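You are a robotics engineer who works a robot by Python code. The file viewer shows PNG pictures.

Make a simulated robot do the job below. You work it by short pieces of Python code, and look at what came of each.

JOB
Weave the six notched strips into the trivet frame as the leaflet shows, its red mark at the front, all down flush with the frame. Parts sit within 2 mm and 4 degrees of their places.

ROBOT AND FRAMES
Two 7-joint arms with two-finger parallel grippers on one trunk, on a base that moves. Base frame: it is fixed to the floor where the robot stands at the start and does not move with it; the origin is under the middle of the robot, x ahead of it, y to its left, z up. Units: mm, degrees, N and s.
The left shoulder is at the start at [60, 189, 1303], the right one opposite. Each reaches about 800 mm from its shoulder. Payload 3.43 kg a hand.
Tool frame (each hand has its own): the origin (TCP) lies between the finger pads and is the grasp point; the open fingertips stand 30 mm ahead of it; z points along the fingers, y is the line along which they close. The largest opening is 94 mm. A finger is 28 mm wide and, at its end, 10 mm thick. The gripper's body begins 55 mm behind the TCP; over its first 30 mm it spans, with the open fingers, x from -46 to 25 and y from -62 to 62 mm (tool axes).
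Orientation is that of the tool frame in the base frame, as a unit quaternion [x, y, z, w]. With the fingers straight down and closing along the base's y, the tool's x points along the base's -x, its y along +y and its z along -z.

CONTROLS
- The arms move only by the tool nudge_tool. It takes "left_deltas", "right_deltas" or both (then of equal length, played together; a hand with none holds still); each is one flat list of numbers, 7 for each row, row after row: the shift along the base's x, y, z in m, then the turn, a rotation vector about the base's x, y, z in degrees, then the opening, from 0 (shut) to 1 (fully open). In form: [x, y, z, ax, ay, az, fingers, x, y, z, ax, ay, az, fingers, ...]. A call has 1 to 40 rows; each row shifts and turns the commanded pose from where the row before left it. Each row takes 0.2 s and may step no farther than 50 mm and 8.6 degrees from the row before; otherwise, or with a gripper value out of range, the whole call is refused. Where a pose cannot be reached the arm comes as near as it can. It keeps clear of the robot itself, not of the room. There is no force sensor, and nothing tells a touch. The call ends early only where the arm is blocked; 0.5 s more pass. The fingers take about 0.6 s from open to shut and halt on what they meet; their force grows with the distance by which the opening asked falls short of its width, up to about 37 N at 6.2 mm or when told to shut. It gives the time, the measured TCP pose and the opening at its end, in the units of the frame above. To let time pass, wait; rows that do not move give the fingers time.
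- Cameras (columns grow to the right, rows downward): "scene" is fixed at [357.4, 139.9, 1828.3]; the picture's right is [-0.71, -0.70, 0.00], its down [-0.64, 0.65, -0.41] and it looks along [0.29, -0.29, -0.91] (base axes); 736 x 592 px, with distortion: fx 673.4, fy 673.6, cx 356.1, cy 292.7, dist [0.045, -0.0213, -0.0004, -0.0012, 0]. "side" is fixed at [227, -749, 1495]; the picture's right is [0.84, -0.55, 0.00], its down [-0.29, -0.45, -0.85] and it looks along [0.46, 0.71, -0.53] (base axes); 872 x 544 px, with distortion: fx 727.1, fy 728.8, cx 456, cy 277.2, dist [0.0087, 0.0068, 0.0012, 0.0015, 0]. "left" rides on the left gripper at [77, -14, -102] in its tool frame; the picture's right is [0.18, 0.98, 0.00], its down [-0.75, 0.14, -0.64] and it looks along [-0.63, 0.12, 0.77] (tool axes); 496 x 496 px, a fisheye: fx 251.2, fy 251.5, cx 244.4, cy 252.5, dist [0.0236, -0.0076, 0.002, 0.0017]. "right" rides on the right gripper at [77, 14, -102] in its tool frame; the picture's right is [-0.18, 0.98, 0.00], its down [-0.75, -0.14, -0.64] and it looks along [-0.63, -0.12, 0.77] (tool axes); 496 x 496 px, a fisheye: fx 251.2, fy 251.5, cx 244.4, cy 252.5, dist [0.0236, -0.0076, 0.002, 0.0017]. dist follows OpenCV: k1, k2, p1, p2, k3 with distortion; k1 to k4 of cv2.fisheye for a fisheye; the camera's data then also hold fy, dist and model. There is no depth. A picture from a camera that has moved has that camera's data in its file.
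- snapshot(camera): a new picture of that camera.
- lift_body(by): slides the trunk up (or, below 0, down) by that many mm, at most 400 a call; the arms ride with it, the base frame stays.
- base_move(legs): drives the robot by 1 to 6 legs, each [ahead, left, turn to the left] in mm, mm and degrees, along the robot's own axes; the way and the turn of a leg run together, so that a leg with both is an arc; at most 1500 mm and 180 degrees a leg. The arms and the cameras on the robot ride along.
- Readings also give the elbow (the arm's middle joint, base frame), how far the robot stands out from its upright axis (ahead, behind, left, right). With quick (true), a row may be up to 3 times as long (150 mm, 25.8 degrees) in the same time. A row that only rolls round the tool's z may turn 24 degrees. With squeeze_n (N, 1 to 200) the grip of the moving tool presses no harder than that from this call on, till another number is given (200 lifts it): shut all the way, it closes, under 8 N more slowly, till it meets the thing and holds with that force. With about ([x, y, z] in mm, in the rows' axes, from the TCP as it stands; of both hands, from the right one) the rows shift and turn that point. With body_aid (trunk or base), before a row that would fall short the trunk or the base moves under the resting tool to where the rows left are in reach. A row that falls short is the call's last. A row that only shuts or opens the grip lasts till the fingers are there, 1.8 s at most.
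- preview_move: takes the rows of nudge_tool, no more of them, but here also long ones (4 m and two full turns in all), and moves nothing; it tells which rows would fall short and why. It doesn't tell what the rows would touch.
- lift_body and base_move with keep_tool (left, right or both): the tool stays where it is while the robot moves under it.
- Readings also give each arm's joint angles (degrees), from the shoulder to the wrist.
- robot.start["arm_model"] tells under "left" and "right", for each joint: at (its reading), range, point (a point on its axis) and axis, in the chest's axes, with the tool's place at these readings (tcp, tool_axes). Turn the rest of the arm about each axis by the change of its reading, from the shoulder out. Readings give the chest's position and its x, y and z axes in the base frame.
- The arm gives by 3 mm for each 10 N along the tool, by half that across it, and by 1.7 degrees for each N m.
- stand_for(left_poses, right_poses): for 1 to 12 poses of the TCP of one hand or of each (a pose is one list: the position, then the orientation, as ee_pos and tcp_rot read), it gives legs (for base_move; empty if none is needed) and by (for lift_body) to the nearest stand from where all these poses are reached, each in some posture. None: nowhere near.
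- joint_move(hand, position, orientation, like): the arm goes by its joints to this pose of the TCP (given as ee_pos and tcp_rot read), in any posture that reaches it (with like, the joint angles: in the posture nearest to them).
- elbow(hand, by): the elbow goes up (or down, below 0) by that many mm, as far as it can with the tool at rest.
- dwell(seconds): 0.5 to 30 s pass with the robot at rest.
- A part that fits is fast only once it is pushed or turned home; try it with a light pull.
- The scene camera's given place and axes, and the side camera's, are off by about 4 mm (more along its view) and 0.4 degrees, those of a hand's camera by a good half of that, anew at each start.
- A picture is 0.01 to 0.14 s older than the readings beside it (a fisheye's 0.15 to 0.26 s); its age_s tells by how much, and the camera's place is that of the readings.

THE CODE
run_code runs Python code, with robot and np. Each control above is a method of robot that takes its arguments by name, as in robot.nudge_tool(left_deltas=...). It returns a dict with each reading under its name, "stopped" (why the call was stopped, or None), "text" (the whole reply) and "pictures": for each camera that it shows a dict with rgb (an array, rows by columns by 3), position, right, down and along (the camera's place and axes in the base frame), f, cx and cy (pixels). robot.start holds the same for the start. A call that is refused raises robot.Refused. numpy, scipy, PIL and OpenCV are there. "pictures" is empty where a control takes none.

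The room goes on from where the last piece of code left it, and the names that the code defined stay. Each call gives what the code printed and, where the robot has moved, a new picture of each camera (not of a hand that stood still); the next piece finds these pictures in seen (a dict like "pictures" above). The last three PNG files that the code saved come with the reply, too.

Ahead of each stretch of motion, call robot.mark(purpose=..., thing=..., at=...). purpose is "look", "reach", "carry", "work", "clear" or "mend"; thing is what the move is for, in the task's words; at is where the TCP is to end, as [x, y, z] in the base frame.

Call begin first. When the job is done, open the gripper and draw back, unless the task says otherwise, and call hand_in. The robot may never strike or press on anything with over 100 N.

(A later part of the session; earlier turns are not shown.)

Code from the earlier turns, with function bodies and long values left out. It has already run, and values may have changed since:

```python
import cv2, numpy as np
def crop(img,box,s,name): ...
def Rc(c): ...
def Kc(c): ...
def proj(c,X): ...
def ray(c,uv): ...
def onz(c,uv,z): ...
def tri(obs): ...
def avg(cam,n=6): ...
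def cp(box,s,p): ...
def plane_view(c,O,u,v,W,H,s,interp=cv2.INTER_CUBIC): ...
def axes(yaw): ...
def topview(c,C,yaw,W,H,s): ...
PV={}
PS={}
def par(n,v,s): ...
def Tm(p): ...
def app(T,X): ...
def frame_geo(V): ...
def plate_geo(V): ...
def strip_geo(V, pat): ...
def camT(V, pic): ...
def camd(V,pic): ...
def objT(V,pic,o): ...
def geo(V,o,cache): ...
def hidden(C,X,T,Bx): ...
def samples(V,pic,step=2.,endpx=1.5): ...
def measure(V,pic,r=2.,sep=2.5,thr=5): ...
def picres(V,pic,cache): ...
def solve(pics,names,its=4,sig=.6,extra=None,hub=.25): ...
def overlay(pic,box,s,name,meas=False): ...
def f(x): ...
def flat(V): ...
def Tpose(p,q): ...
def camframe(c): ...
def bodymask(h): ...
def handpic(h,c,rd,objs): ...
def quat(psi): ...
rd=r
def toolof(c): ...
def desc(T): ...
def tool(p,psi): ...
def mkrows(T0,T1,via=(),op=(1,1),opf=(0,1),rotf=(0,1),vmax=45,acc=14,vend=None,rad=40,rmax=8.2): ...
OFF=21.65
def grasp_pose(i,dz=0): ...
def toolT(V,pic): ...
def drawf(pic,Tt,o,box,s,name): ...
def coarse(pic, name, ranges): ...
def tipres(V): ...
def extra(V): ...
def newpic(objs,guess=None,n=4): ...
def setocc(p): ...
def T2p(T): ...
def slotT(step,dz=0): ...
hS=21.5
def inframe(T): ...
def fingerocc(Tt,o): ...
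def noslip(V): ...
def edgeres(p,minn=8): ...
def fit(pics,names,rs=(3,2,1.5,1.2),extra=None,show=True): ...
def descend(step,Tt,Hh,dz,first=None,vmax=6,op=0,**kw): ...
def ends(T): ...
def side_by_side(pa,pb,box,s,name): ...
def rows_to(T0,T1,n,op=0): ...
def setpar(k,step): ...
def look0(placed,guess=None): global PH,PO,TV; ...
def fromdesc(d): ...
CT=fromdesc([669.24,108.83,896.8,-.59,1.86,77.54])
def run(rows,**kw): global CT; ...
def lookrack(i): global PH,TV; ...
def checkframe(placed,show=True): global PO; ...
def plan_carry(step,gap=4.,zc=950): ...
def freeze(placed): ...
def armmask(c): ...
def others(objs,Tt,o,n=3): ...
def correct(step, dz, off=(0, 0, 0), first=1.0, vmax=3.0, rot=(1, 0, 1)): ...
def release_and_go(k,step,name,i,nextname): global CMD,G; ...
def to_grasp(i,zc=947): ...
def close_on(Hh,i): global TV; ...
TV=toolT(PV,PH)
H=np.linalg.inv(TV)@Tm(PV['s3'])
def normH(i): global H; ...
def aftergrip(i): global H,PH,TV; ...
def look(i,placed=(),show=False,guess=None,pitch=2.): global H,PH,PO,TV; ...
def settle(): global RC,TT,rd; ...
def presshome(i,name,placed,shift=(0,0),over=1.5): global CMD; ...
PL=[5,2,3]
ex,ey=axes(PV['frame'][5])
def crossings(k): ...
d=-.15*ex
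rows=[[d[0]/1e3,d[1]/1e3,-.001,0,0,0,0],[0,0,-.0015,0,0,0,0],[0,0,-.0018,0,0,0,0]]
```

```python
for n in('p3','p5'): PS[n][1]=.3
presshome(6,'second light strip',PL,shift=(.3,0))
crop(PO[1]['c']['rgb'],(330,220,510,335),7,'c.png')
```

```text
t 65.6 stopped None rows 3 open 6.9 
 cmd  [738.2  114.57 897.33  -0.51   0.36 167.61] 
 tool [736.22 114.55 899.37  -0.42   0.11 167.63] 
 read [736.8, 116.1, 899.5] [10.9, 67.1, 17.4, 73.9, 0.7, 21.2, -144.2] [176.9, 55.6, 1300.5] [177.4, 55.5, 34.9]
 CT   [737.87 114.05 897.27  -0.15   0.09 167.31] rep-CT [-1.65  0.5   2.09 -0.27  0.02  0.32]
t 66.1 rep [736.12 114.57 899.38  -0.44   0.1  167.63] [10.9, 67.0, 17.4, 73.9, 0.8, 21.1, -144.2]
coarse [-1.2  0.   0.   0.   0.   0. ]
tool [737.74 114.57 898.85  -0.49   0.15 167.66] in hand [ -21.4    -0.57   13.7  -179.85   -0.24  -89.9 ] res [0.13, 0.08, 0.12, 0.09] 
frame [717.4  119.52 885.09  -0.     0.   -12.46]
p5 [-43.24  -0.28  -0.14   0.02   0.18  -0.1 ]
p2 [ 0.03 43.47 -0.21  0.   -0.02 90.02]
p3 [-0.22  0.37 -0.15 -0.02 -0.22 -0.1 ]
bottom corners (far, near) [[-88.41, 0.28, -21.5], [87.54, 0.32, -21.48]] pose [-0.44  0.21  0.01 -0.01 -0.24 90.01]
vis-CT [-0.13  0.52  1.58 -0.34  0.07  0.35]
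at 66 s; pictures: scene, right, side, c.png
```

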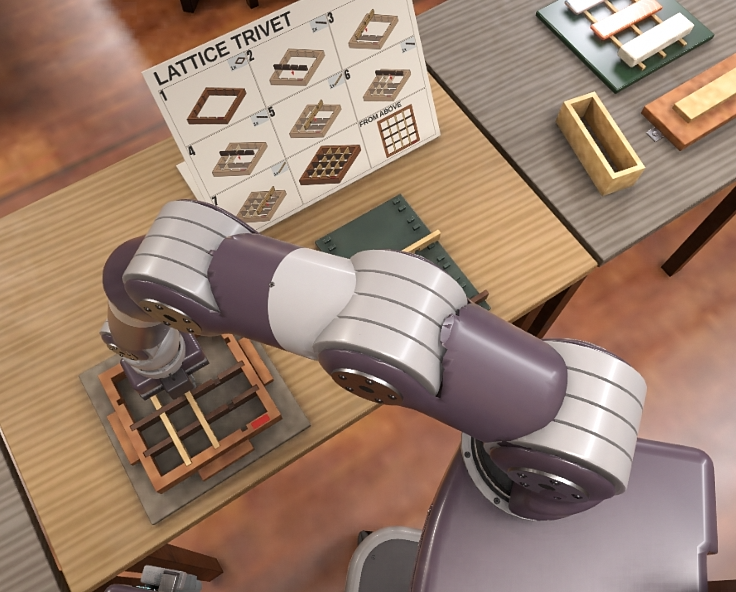

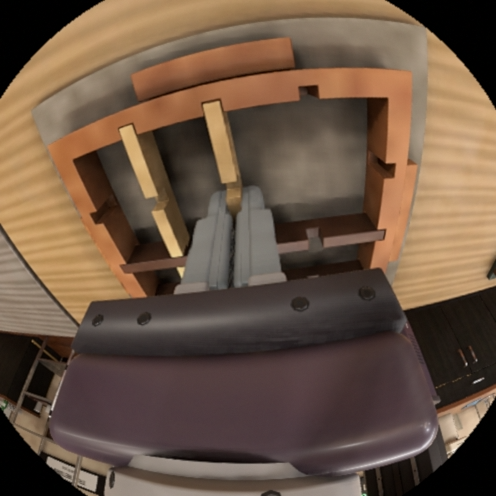

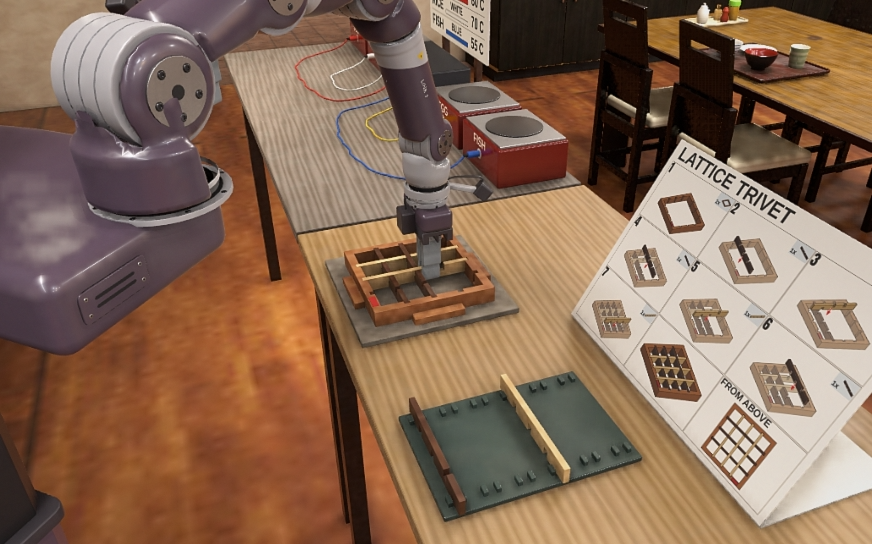

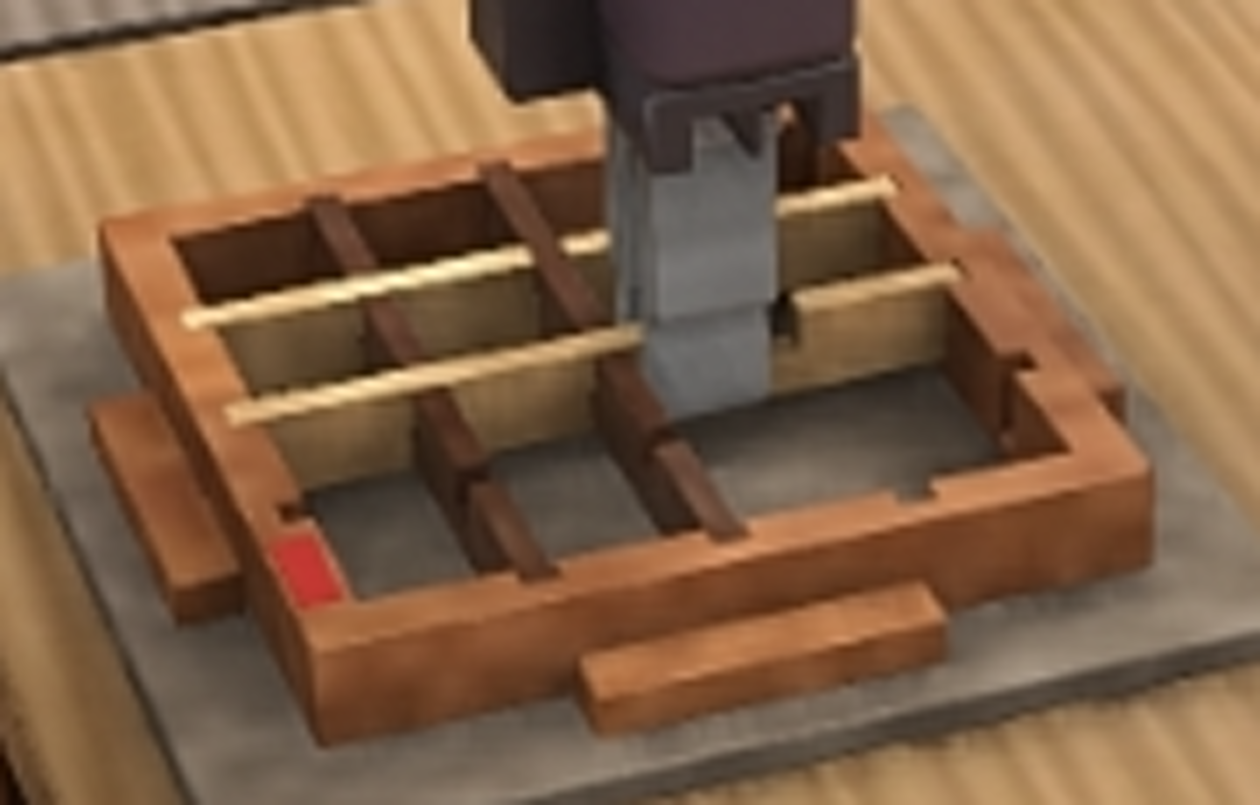

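```python
OR=np.array([.6,0,0,-.1,.1,.28])
G,rows=to_grasp(1);pv=robot.preview_move(right_deltas=[float(x) for x in rows.ravel()])['text'];print(pv)
assert 'every row' in pv
release_and_go(6,5,'second light strip',1,'third dark strip (two notches down, one up)')
settle()
Hh=lookrack(1);PL=[5,2,3,6];checkframe(PL)
```

```text
[[ 737.9  114.1  903.4   -0. ]
 [ 737.8  113.9  920.4   -0. ]
 [ 730.9  101.8  942.8   -1.6]
 [ 713.9   72.1  947.    -9.7]
 [ 696.5   41.7  947.   -17.8]
 [ 557.8 -201.3  947.   -83. ]
 [ 542.3 -228.4  943.7  -90. ]
 [ 534.7 -241.8  925.6  -90. ]
 [ 534.  -243.   907.9  -90. ]
 [ 534.  -243.   897.   -90. ]
 [ 534.  -243.   893.   -90. ]]
every row is in reach
[[ 737.9  114.1  903.4   -0. ]
 [ 737.8  113.9  920.4   -0. ]
 [ 730.9  101.8  942.8   -1.6]
 [ 713.9   72.1  947.    -9.7]
 [ 696.5   41.7  947.   -17.8]
 [ 557.8 -201.3  947.   -83. ]
 [ 542.3 -228.4  943.7  -90. ]
 [ 534.7 -241.8  925.6  -90. ]
 [ 534.  -243.   907.9  -90. ]
 [ 534.  -243.   897.   -90. ]
 [ 534.  -243.   893.   -90. ]]
t 70.6 stopped None rows 18 open 27.0 
 cmd  [ 534.35 -242.44  893.07   -0.27    0.17   77.59] 
 tool [ 533.78 -241.74  893.28    0.09    0.07   77.47] 
 read [533.0, -241.9, 894.5] [76.3, 55.9, 28.8, 108.3, 0.0, -13.0, -118.9] [177.3, 53.5, 1300.6] [177.4, 55.5, 34.9]
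 CT   [ 534.02 -242.96  893.01    0.1    -0.1    77.28] rep-CT [-0.25  1.22  0.27 -0.01  0.17  0.19]
t 71.1 rep [ 533.82 -241.52  893.65    0.06    0.11   77.46] [76.3, 55.8, 28.8, 108.4, 0.1, -13.1, -119.0]
coarse [-1.2  0.6  0.   0.   0.   0. ]
tool [ 533.95 -242.38  893.69    0.16    0.08   77.67] vis-CT [-0.07  0.58  0.68  0.06  0.18  0.39] res 0.17 
strip in hand [ -21.25   -0.86   14.65 -179.92    0.16  -89.89]
frame [717.4  119.54 885.09  -0.     0.   -12.47] res [0.07, 0.12, 0.07]
p5 [-43.28  -0.31  -0.17   0.01   0.09  -0.09] top at ends [-0.15 -0.19] [0.1  0.24 0.17 0.1  0.31 0.08]
p2 [ 0.11 43.42 -0.23 -0.01 -0.36 90.  ] top at ends [-0.24 -0.22] [0.21 0.1  0.16 0.09 0.55 0.09]
p3 [-0.19  0.58 -0.18 -0.01 -0.03 -0.04] top at ends [-0.2  -0.17] [0.11 0.23 0.18 0.1  0.33 0.09]
p6 [-0.32  0.37 -0.05  0.05 -0.37 90.02] top at ends [ 0.03 -0.13] [0.3  0.1  0.46 0.36 1.12 0.1 ]
at 71 s; pictures: scene, right, side
```

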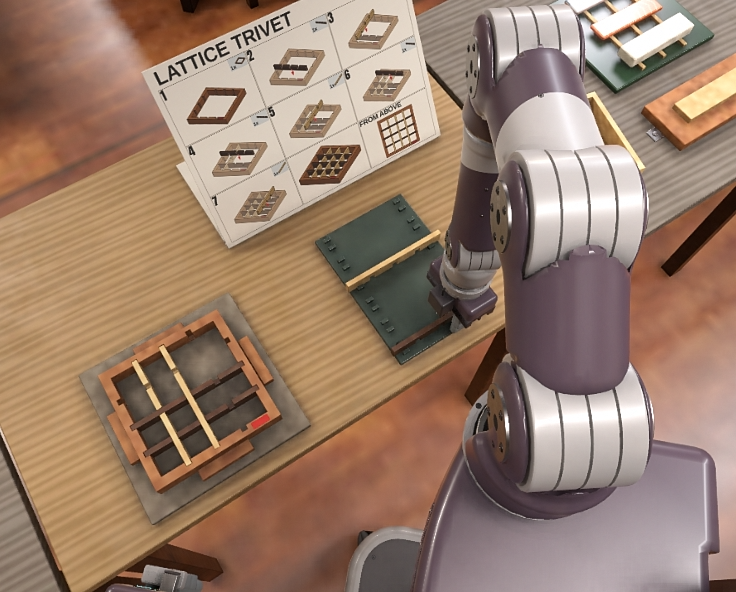

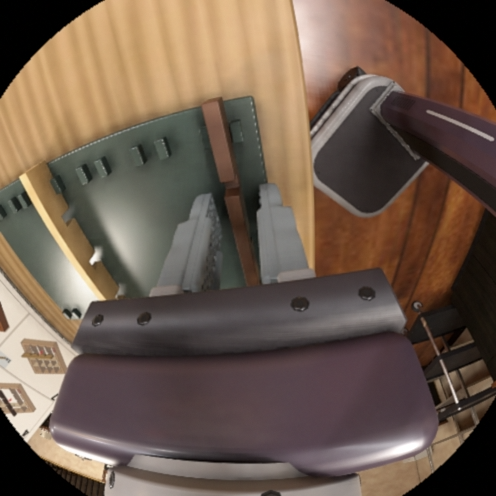

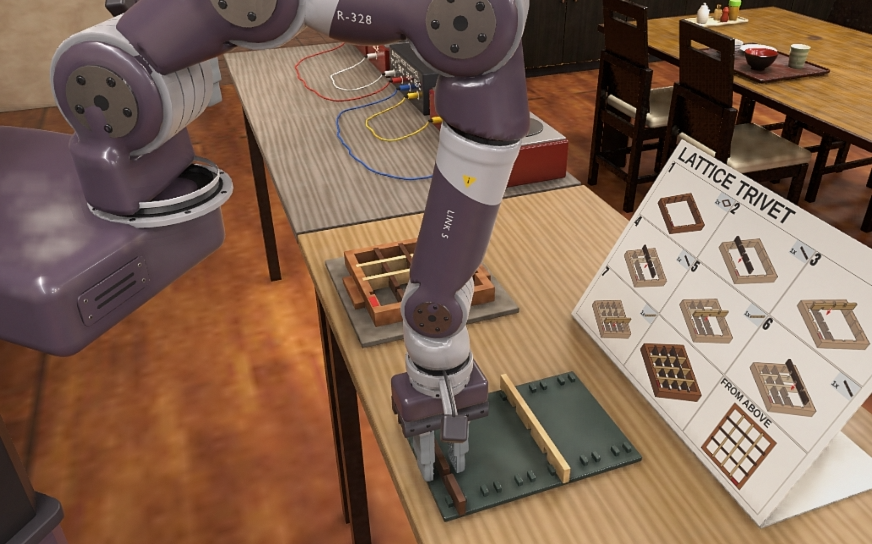

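```python
close_on(Hh,1)
OF=np.array([.4,.8,.9,0,.28,.28])
Bv,rows=plan_carry(6,gap=3.)
pv=robot.preview_move(right_deltas=[float(x) for x in rows.ravel()])['text'];print(pv)
assert rd['right_opening']>5 and 'every row' in pv and abs(T2p(H)[0]+OFF)<2 and abs(T2p(H)[2]-14.3)<1.5
robot.mark(purpose='carry',thing='third dark strip into the back side slots',at=[float(x) for x in (slotT(6)@np.linalg.inv(H))[:3,3]])
run(rows);settle();freeze(PL);look(1,PL,guess=Bv,pitch=.2);crossings(1)
overlay(PH,(40,40,460,310),3,'a.png');overlay(PO[0],(90,310,300,500),5,'b.png');overlay(PO[1],(330,200,510,335),6,'c.png')
```

```text
shift [ 0.22 -0.46 -0.  ]
t 71.9 stopped None rows 1 open 6.7 
 cmd  [ 534.35 -242.44  893.07   -0.27    0.17   77.59] 
 tool [ 534.03 -241.37  893.66    0.12    0.08   77.46] 
 read [533.4, -241.6, 894.9] [76.2, 55.8, 28.8, 108.4, 0.1, -13.0, -118.9] [177.3, 53.6, 1300.6] [177.4, 55.5, 34.9]
 CT   [ 534.02 -242.96  893.01    0.1    -0.1    77.28] rep-CT [0.01 1.59 0.65 0.02 0.18 0.18]
tool [ 533.86 -241.82  893.75    0.12    0.12   77.6 ] in hand [ -20.85   -0.7    14.68 -179.89   -0.15  -89.65] strip [ 538.98 -221.63  879.03   -0.02    0.27  -12.75]
[ -20.85   -0.53   14.68 -179.89   -0.25  -89.85]
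[[ 534.  -243.   898.3    0. ]
 [ 534.  -243.   912.8    0. ]
 [ 536.9 -238.6  935.7    0. ]
 [ 552.8 -214.6  949.6    0. ]
 [ 574.9 -181.2  950.     0. ]
 [ 597.2 -147.5  950.     0. ]
 [ 619.6 -113.8  950.     0.1]
 [ 641.9  -80.   950.     0.1]
 [ 664.3  -46.3  950.     0.1]
 [ 686.5  -12.7  950.     0.1]
 [ 706.8   17.9  950.     0.1]
 [ 723.9   43.8  950.     0.1]
 [ 738.    65.1  949.5    0.1]
 [ 748.8   81.3  945.6    0.1]
 [ 753.9   89.1  935.5    0.1]
 [ 754.    89.2  926.7    0.1]
 [ 754.    89.2  923.4    0.1]]
every row is in reach
t 76.0 stopped None rows 17 open 6.7 
 cmd  [754.34  89.75 923.46  -0.61   0.11  77.71] 
 tool [754.61  89.1  923.96  -0.39  -0.04  77.52] 
 read [754.1, 90.2, 924.2] [14.6, 73.6, -3.0, 87.9, -0.3, 21.1, -56.9] [177.3, 54.8, 1303.5] [177.4, 55.5, 34.9]
 CT   [754.01  89.23 923.4   -0.25  -0.17  77.4 ] rep-CT [ 0.6  -0.13  0.56 -0.15  0.13  0.11]
t 76.5 rep [754.52  88.9  924.06  -0.4   -0.05  77.51] [14.6, 73.6, -3.0, 87.9, -0.3, 21.1, -56.9]
coarse [ 1.2 -0.6  0.   0.   0.   0. ]
tool [755.18  89.64 924.05  -0.36   0.07  77.56] in hand [ -20.72   -0.54   14.5  -179.91   -0.47  -89.87] res [0.15, 0.08, 0.13, 0.07] 
frame [717.41 119.54 885.09  -0.     0.   -12.46]
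p5 [-43.29  -0.21  -0.21  -0.04  -0.06  -0.14]
p2 [ 0.05 43.38 -0.24 -0.01  0.13 90.05]
p3 [-0.16  0.07 -0.27 -0.03 -0.12 -0.12]
p6 [-0.47  0.24 -0.06 -0.   -0.06 90.02]
bottom corners (far, near) [[44.08, 87.65, 2.97], [43.75, -88.3, 2.9]] pose [43.96 -0.34 24.44  0.03  0.11 -0.1 ]
vis-CT [ 1.17  0.41  0.65 -0.11  0.24  0.16]
crossing with 2 offset x,y [ 0.92 -0.69] notch roof z 13.7
crossing with 6 offset x,y [ 1.36 -0.59] notch roof z 13.7
at 77 s; pictures: scene, right, side, a.png, b.png, c.png
```

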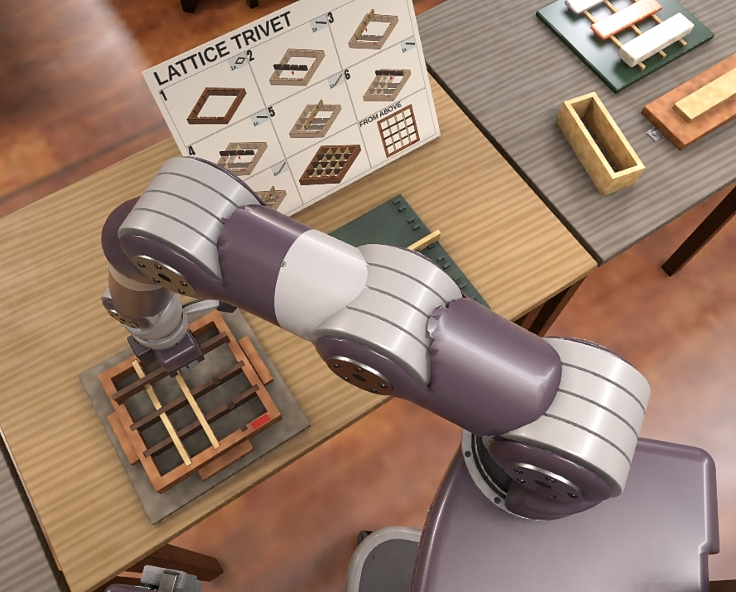

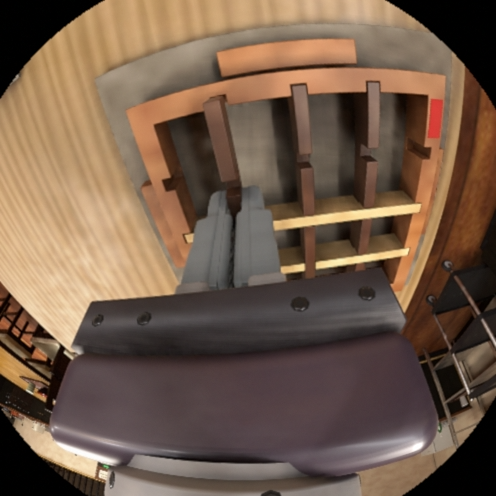

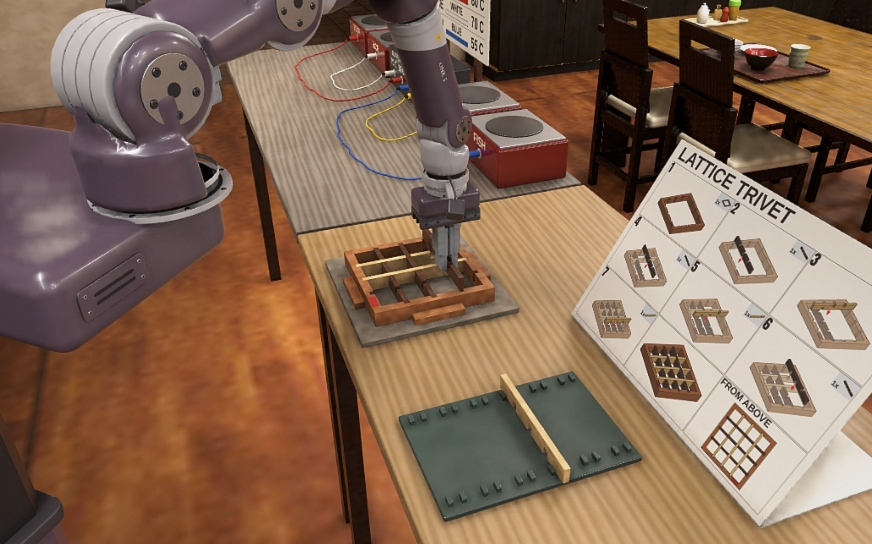

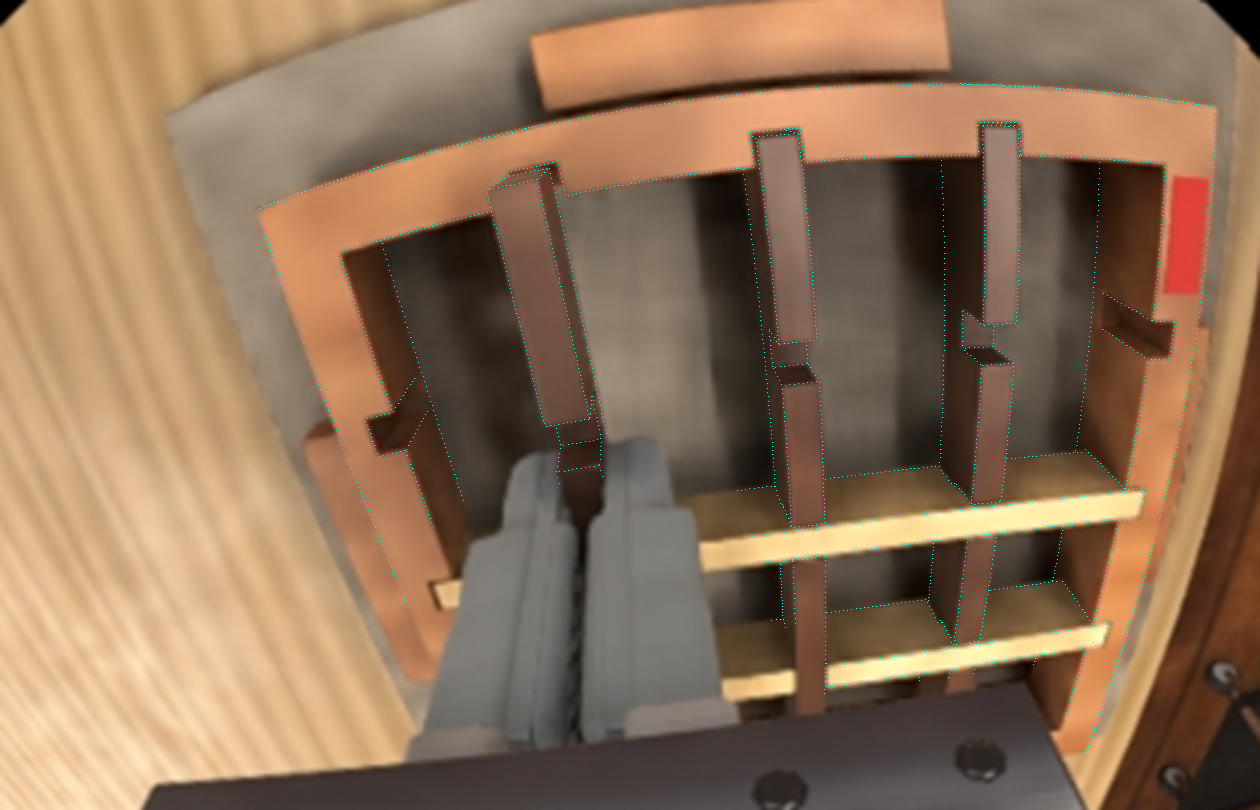

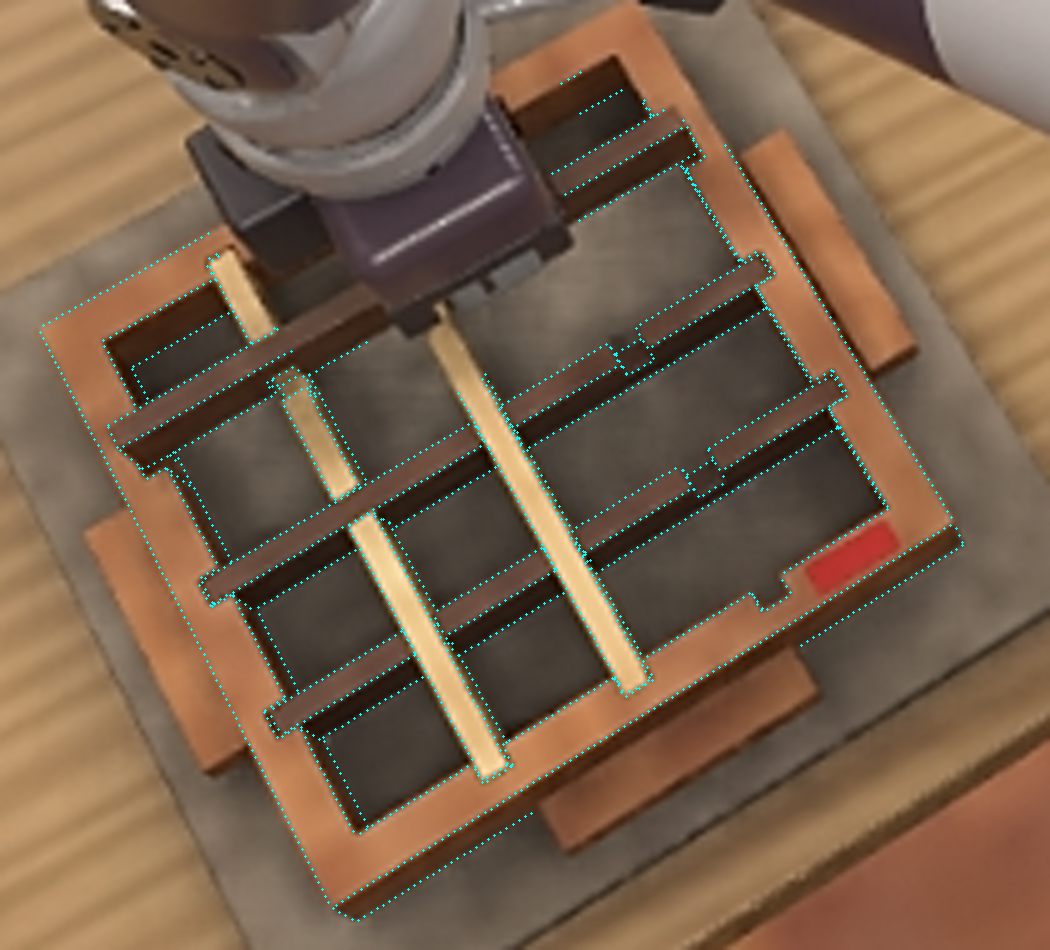

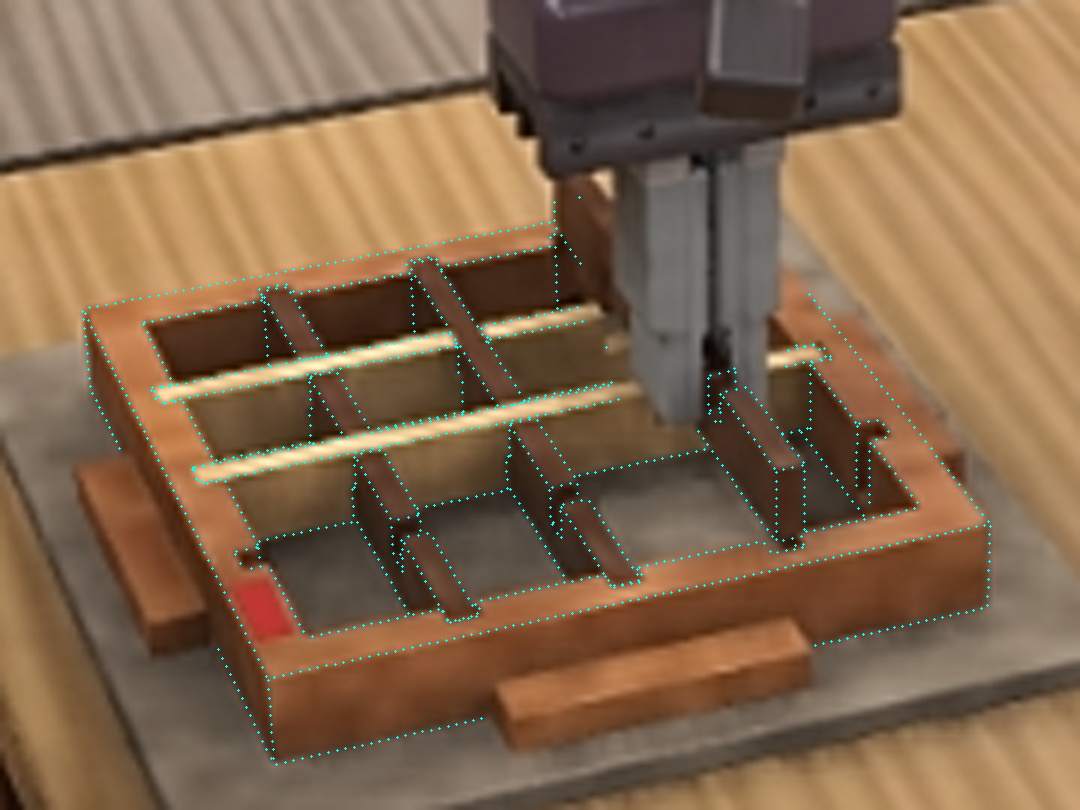

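```python
ex,ey=axes(PV['frame'][5]);d=-.85*ex+.33*ey
rows=[[d[0]/1e3,d[1]/1e3,-.0017,0,0,0,0]]
CMD=TV.copy();run(rows);settle();look(1,PL,pitch=.2);crossings(1)
```

```text
t 77.0 stopped None rows 1 open 6.7 
 cmd  [754.43  90.15 922.35  -0.36   0.07  77.56] 
 tool [753.3   90.56 922.54  -0.33  -0.04  77.44] 
 read [752.3, 90.1, 922.5] [14.5, 73.7, -2.9, 87.9, -0.4, 20.9, -56.7] [177.2, 54.7, 1303.5] [177.4, 55.5, 34.9]
 CT   [753.25  89.74 921.7   -0.25  -0.17  77.4 ] rep-CT [ 0.05  0.83  0.84 -0.08  0.13  0.03]
t 77.5 rep [753.32  90.59 922.66  -0.33  -0.06  77.43] [14.5, 73.7, -2.9, 87.9, -0.3, 20.9, -56.8]
coarse [0. 0. 1. 0. 0. 0.]
tool [754.31  90.18 922.75  -0.33   0.04  77.56] in hand [ -20.72   -0.5    14.48 -179.98   -0.45  -89.85] res [0.15, 0.08, 0.13, 0.07] 
frame [717.4  119.52 885.09  -0.     0.   -12.47]
p5 [-43.28  -0.23  -0.22  -0.08  -0.09  -0.16]
p2 [ 0.08 43.4  -0.22 -0.01  0.11 90.05]
p3 [-0.15  0.07 -0.29 -0.03 -0.21 -0.11]
p6 [-0.45  0.24 -0.07 -0.   -0.07 90.  ]
bottom corners (far, near) [[43.08, 88.0, 1.66], [42.72, -87.96, 1.69]] pose [42.94  0.02 23.17 -0.01  0.12 -0.12]
vis-CT [ 1.06  0.44  1.05 -0.09  0.21  0.15]
crossing with 2 offset x,y [-0.12 -0.36] notch roof z 12.4
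crossing with 6 offset x,y [ 0.33 -0.23] notch roof z 12.4
at 78 s; pictures: scene, side
```

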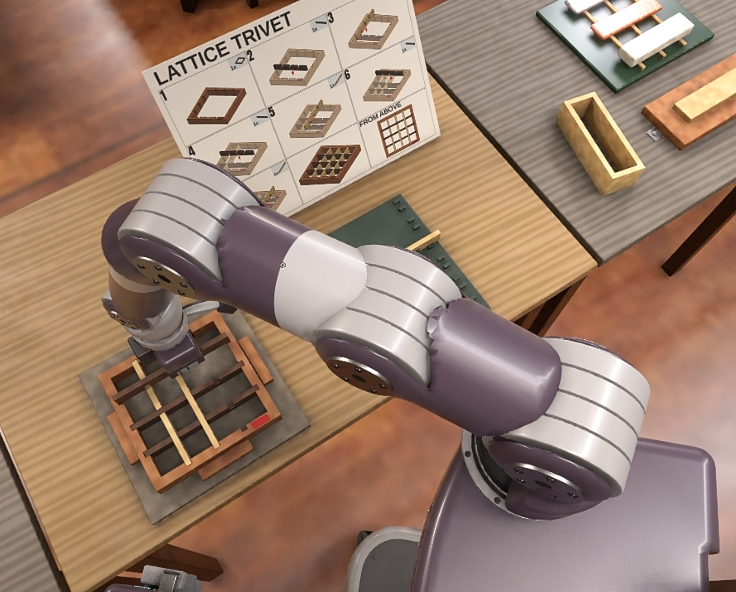

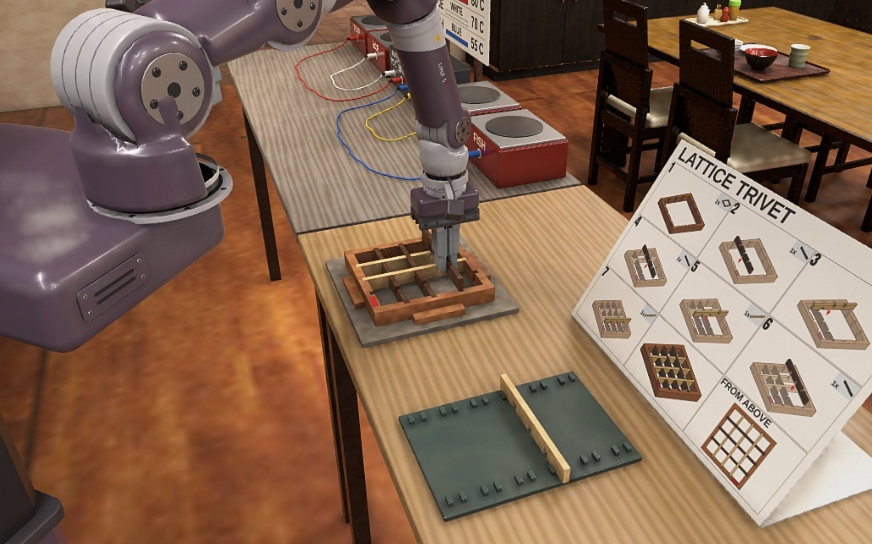

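```python
rows=[[0,0,-.0016,0,0,0,0],[0,0,-.0024,0,0,0,0],[0,0,-.0024,0,0,0,0]]
CMD=TV.copy();run(rows);settle();look(1,PL);crossings(1)
```

```text
t 78.6 stopped None rows 3 open 6.7 
 cmd  [754.31  90.18 916.35  -0.33   0.04  77.56] 
 tool [753.08  90.14 915.39  -0.21  -0.03  77.53] 
 read [754.1, 89.8, 916.3] [14.5, 74.7, -2.8, 86.9, -0.3, 20.8, -56.7] [177.3, 54.6, 1303.4] [177.4, 55.5, 34.9]
 CT   [753.25  89.74 915.3   -0.25  -0.17  77.4 ] rep-CT [-0.18  0.4   0.09  0.03  0.14  0.13]
t 79.1 rep [753.03  89.05 916.74  -0.39   0.12  77.59] [14.3, 74.6, -2.8, 87.1, -0.6, 20.6, -56.4]
coarse [0. 0. 0. 0. 0. 0.]
tool [754.06  90.48 916.15  -0.37   0.05  77.58] in hand [ -21.04   -0.6    14.27 -179.96   -0.45  -89.91] res [0.13, 0.07, 0.12, 0.07] 
frame [717.18 119.58 885.09  -0.     0.   -12.46]
p5 [-43.3   -0.14  -0.28  -0.06  -0.13  -0.12]
p2 [ 0.   43.41 -0.13  0.01 -0.25 90.01]
p3 [-0.17  0.14 -0.32 -0.02 -0.18 -0.11]
p6 [-0.43  0.29 -0.13  0.02  0.03 89.97]
bottom corners (far, near) [[43.02, 88.54, -4.74], [42.87, -87.42, -4.71]] pose [42.97  0.57 16.78 -0.01  0.07 -0.05]
vis-CT [ 0.81  0.74  0.85 -0.12  0.22  0.17]
crossing with 2 offset x,y [-0.06  0.17] notch roof z 6.0
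crossing with 6 offset x,y [0.35 0.3 ] notch roof z 6.0
at 79 s; pictures: scene, right, side
```

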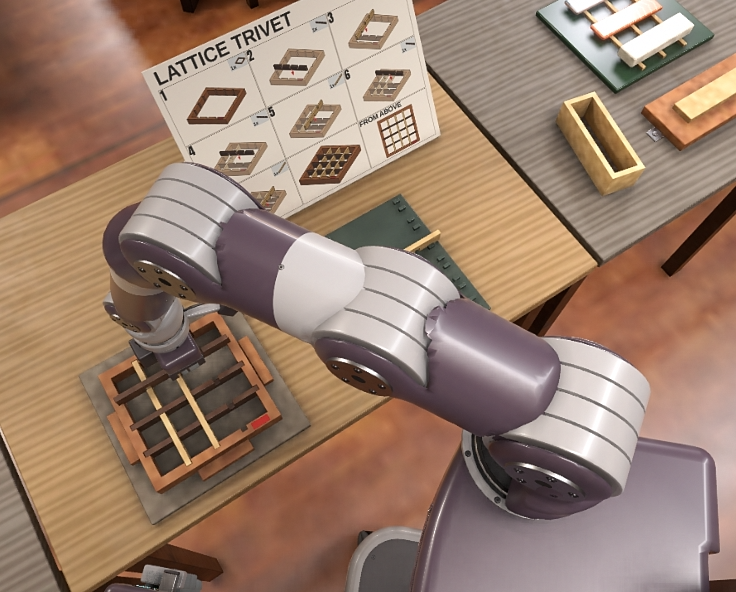

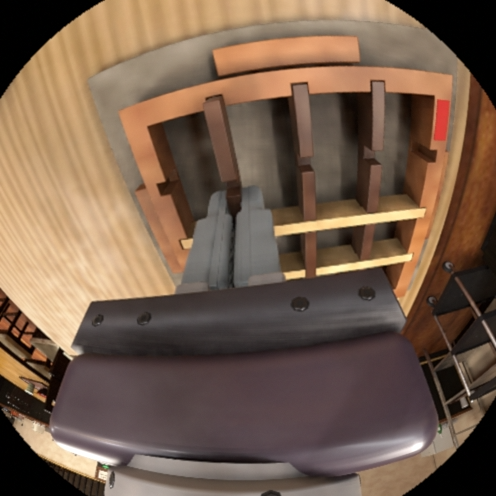

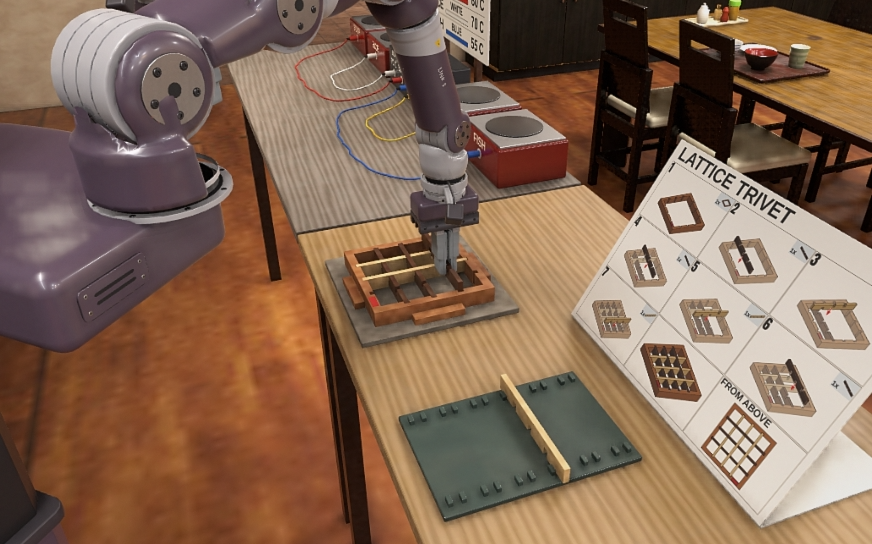

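```python
d=-.08*ex-.25*ey
rows=[[d[0]/1e3,d[1]/1e3,-.0024,0,0,0,0],[0,0,-.0026,0,0,0,0],[0,0,-.0022,0,0,0,0],[0,0,-.0022,0,0,0,0]]
CMD=TV.copy();run(rows);settle();look(1,PL);crossings(1)
```

```text
t 80.0 stopped None rows 4 open 6.7 
 cmd  [753.93  90.25 906.75  -0.37   0.05  77.58] 
 tool [752.98  90.63 907.1   -0.24  -0.04  77.48] 
 read [752.8, 90.7, 908.6] [14.4, 76.0, -2.7, 85.7, -0.2, 20.5, -56.9] [177.8, 53.6, 1304.0] [177.4, 55.5, 34.9]
 CT   [753.12  89.51 905.9   -0.25  -0.17  77.4 ] rep-CT [-0.14  1.12  1.2   0.01  0.13  0.08]
t 80.5 rep [752.33  90.04 906.95  -0.22  -0.07  77.58] [14.5, 76.2, -2.7, 85.6, -0.1, 20.5, -57.0]
coarse [0.  0.6 1.  0.  0.  0. ]
tool [754.26  90.44 907.48  -0.24  -0.1   77.57] in hand [ -20.97   -0.6    14.07 -179.92   -0.39  -89.95] res [0.16, 0.07, 0.12, 0.08] 
frame [717.15 119.6  885.09   0.     0.   -12.44]
p5 [-43.32  -0.14  -0.22  -0.05  -0.12  -0.15]
p2 [ 0.02 43.44 -0.12  0.01 -0.05 90.03]
p3 [-0.15  0.17 -0.35  0.01 -0.03 -0.09]
p6 [-0.21  0.3  -0.13  0.02  0.01 89.98]
bottom corners (far, near) [[43.18, 88.56, -12.88], [43.07, -87.4, -13.41]] pose [43.18  0.51  8.35  0.17  0.14 -0.04]
vis-CT [1.14 0.93 1.57 0.   0.07 0.16]
crossing with 2 offset x,y [0.11 0.12] notch roof z -2.3
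crossing with 6 offset x,y [0.31 0.26] notch roof z -2.4
at 81 s; pictures: scene, right, side
```

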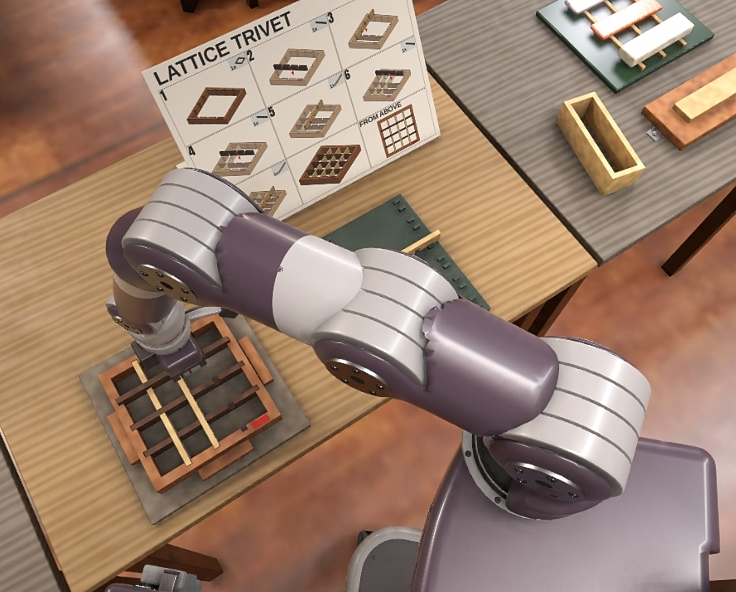

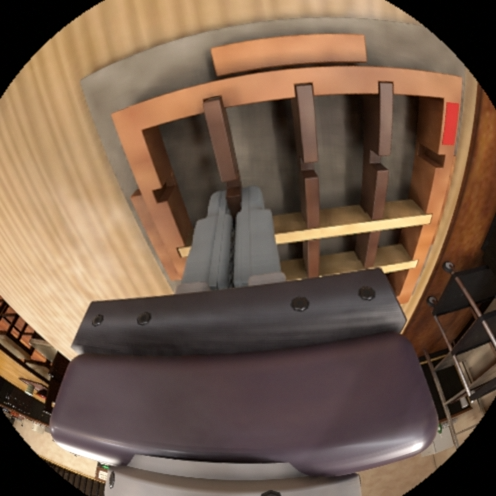

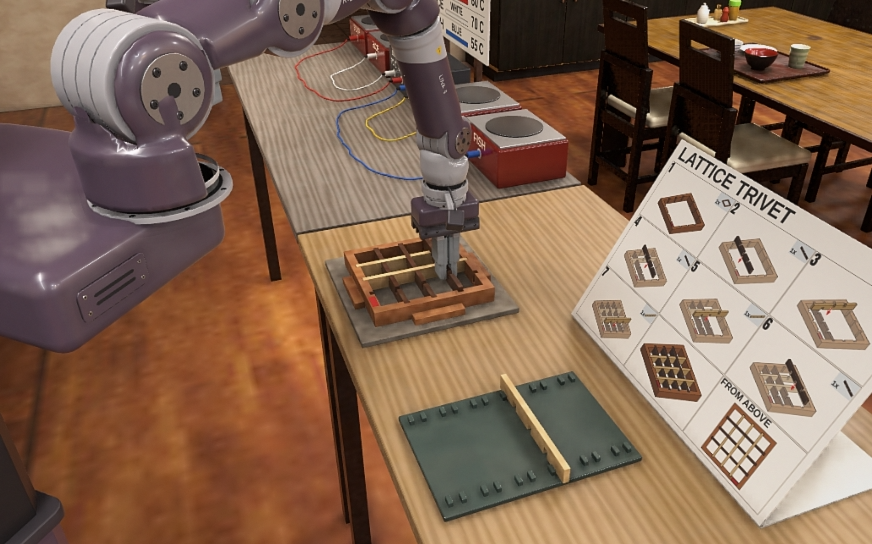

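```python
presshome(1,'third dark strip',PL,shift=(-.15,-.55));crossings(1)
crop(PO[1]['c']['rgb'],(330,220,510,335),7,'c.png')
```

```text
t 81.4 stopped None rows 3 open 6.7 
 cmd  [753.99  89.93 897.62  -0.24  -0.1   77.57] 
 tool [753.54  89.41 898.75  -0.34   0.03  77.56] 
 read [751.9, 90.7, 899.4] [14.4, 77.7, -2.6, 84.2, -0.4, 20.4, -56.6] [177.1, 54.3, 1304.7] [177.4, 55.5, 34.9]
 CT   [752.85  89.   896.05  -0.25  -0.17  77.4 ] rep-CT [ 0.68  0.41  2.71 -0.1   0.2   0.15]
t 81.9 rep [753.65  89.43 898.73  -0.29   0.03  77.56] [14.4, 77.6, -2.6, 84.2, -0.3, 20.5, -56.7]
coarse [0.6 0.  0.  0.  0.  0. ]
tool [754.51  90.41 898.97  -0.24  -0.01  77.6 ] in hand [ -21.09   -0.53   14.37 -179.82   -0.4   -89.89] res [0.16, 0.07, 0.12, 0.08] 
frame [717.19 119.6  885.09   0.     0.   -12.44]
p5 [-43.32  -0.07  -0.23  -0.04  -0.13  -0.15]
p2 [ 0.06 43.43 -0.11 -0.   -0.12 90.01]
p3 [-0.19  0.24 -0.35  0.03 -0.23 -0.07]
p6 [-0.13  0.32 -0.13  0.02 -0.06 89.97]
bottom corners (far, near) [[43.36, 88.68, -21.69], [43.15, -87.28, -22.29]] pose [43.31  0.62 -0.49  0.19  0.15 -0.07]
vis-CT [1.66 1.4  2.92 0.   0.16 0.2 ]
crossing with 2 offset x,y [0.23 0.25] notch roof z -11.1
crossing with 6 offset x,y [0.37 0.35] notch roof z -11.2
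at 82 s; pictures: scene, right, side, c.png
```

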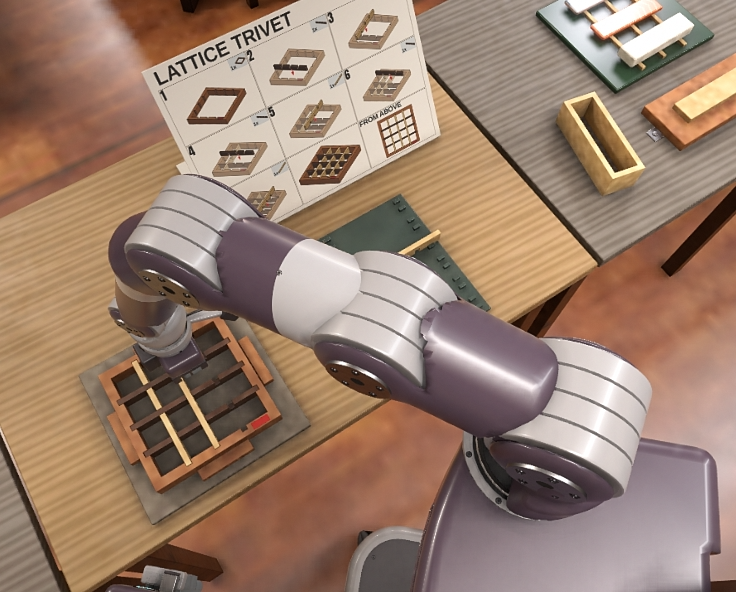

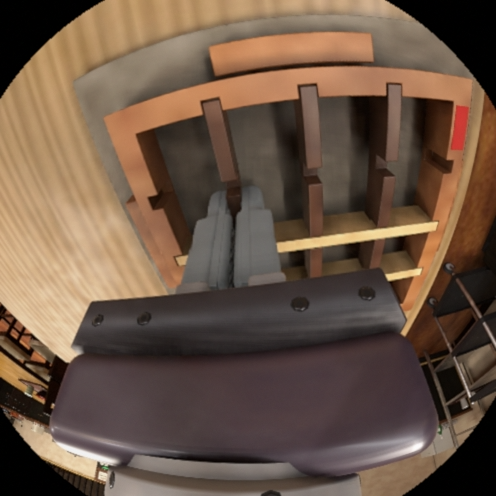

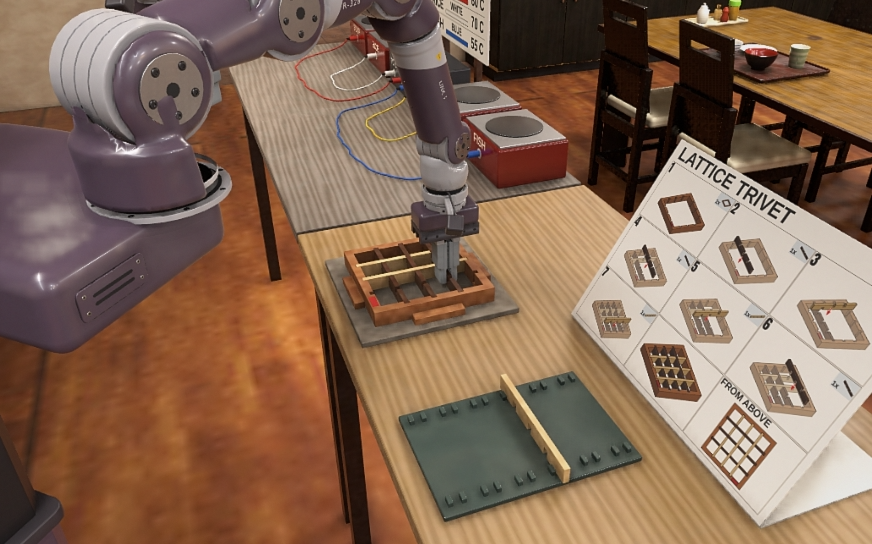

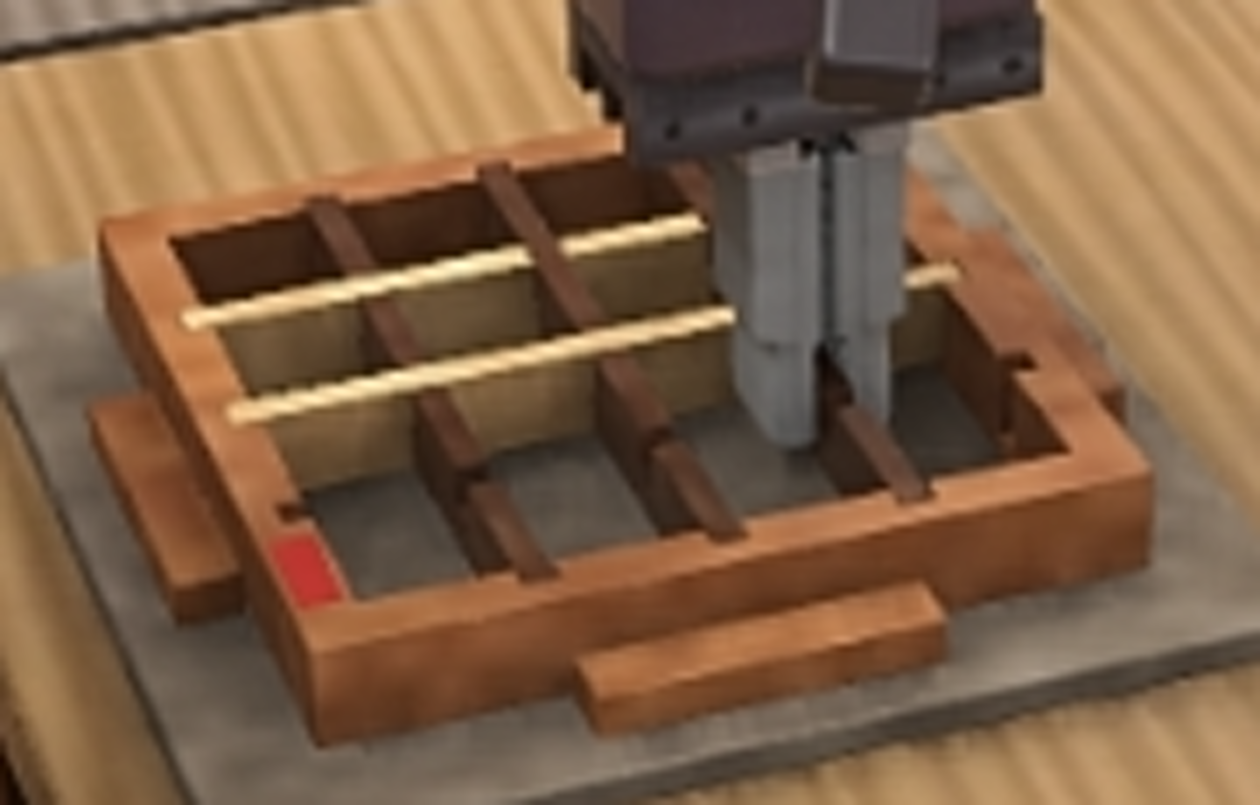

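```python
setpar(1,6);PV['p1']=inframe(TV@H);PL=[5,2,3,6,1];freeze(PL)
robot.mark(purpose='clear',thing='third dark strip',at=[float(x) for x in CT[:3,3]+[0,0,45]])
CMD=TV.copy();run([[0,0,0,0,0,0,.28]]);look0(PL)
overlay(PH,(150,60,460,290),4,'a.png')
OR=np.array([.6,.3,.2,0,.1,.3])
G,rows=to_grasp(4);pv=robot.preview_move(right_deltas=[float(x) for x in rows.ravel()])['text'];print(pv)
assert 'every row' in pv
robot.mark(purpose='reach',thing='third light strip (all notches down)',at=[float(x) for x in G[:3,3]])
run(rows);settle()
Hh=lookrack(4);overlay(PH,(100,60,400,300),3,'b.png');freeze(PL);checkframe(PL)
```

```text
t 82.7 stopped None rows 1 open 26.8 
 cmd  [754.51  90.41 898.97  -0.24  -0.01  77.6 ] 
 tool [753.67  91.26 897.53  -0.22   0.02  77.52] 
 read [752.7, 91.7, 897.2] [14.4, 77.9, -2.6, 84.0, -0.2, 20.4, -56.8] [178.5, 56.2, 1303.8] [177.4, 55.6, 34.9]
 CT   [752.85  89.   896.05  -0.25  -0.17  77.4 ] rep-CT [0.82 2.25 1.48 0.03 0.19 0.12]
coarse [ 0.6  1.2 -2.   0.   0.   0. ]
tool [755.17  91.46 896.53  -0.22  -0.06  77.62] res [0.15, 0.07, 0.12, 0.08] 
frame [717.18 119.57 885.09   0.     0.   -12.44]
p5 [-43.36  -0.07  -0.23  -0.03  -0.32  -0.14] top at ends [-0.28 -0.18] [0.05 0.08 0.09 0.07 0.23 0.05]
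p2 [ 0.03 43.45 -0.07  0.01 -0.08 90.  ] top at ends [-0.05 -0.1 ] [0.19 0.1  0.11 0.08 0.36 0.08]
p3 [-0.17  0.39 -0.32  0.02 -0.17 -0.12] top at ends [-0.29 -0.36] [0.07 0.08 0.12 0.08 0.25 0.06]
p6 [-0.11  0.36 -0.08  0.01  0.03 90.  ] top at ends [-0.06 -0.1 ] [0.15 0.1  0.12 0.09 0.27 0.09]
p1 [43.41  0.58 -0.33  0.05  0.54 -0.13] top at ends [-0.25 -0.4 ] [0.07 0.08 0.15 0.09 0.18 0.05]
[[ 752.9   89.   901.7   -0. ]
 [ 752.8   89.   917.4   -0. ]
 [ 750.3   79.4  940.1   -0. ]
 [ 741.5   46.2  947.    -0. ]
 [ 730.7    5.8  947.    -0. ]
 [ 667.9 -230.7  947.    -0.1]
 [ 660.7 -258.   941.6   -0.1]
 [ 657.6 -269.6  923.    -0.1]
 [ 657.4 -270.3  906.6   -0.1]
 [ 657.4 -270.3  896.5   -0.1]
 [ 657.4 -270.3  892.8   -0.1]]
every row is in reach
t 86.3 stopped None rows 16 open 26.8 
 cmd  [ 659.05 -268.85  895.73    0.01    0.06   77.46] 
 tool [ 657.36 -270.87  891.79   -0.07   -0.06   77.5 ] 
 read [656.1, -270.4, 892.5] [67.3, 69.5, 7.1, 96.0, 1.3, 7.2, -111.2] [177.3, 52.9, 1304.5] [177.4, 55.5, 34.9]
 CT   [ 657.39 -270.26  892.81    0.     -0.1    77.26] rep-CT [-0.03 -0.61 -1.02 -0.07  0.04  0.25]
t 86.8 rep [ 657.26 -270.7   891.98   -0.08   -0.04   77.51] [67.3, 69.4, 7.1, 96.0, 1.2, 7.1, -111.1]
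coarse [ 0.  -0.6 -1.   0.   0.   0. ]
tool [ 657.5  -270.4   892.23   -0.3    -0.02   77.7 ] vis-CT [ 0.11 -0.15 -0.58 -0.3   0.08  0.45] res 0.13 
strip in hand [-22.19  -0.37  13.23 179.98  -0.3  -89.85]
frame [717.16 119.6  885.09  -0.     0.   -12.45] res [0.07, 0.11, 0.08]
p5 [-43.32  -0.21  -0.12   0.02   0.1   -0.09] top at ends [-0.1  -0.15] [0.1  0.25 0.16 0.09 0.3  0.07]
p2 [ 0.   43.44 -0.09 -0.01 -0.39 90.01] top at ends [-0.11 -0.07] [0.23 0.1  0.11 0.08 0.55 0.09]
p3 [-0.17  0.82 -0.18  0.    0.08 -0.07] top at ends [-0.18 -0.18] [0.1  0.27 0.17 0.1  0.3  0.08]
p6 [-0.03  0.39 -0.04  0.01 -0.47 90.  ] top at ends [-0.03 -0.05] [0.25 0.1  0.11 0.08 0.64 0.09]
p1 [43.27  0.7  -0.21  0.02  0.11 -0.13] top at ends [-0.18 -0.24] [0.11 0.36 0.17 0.1  0.32 0.08]
at 87 s; pictures: scene, right, side, a.png, b.png
```

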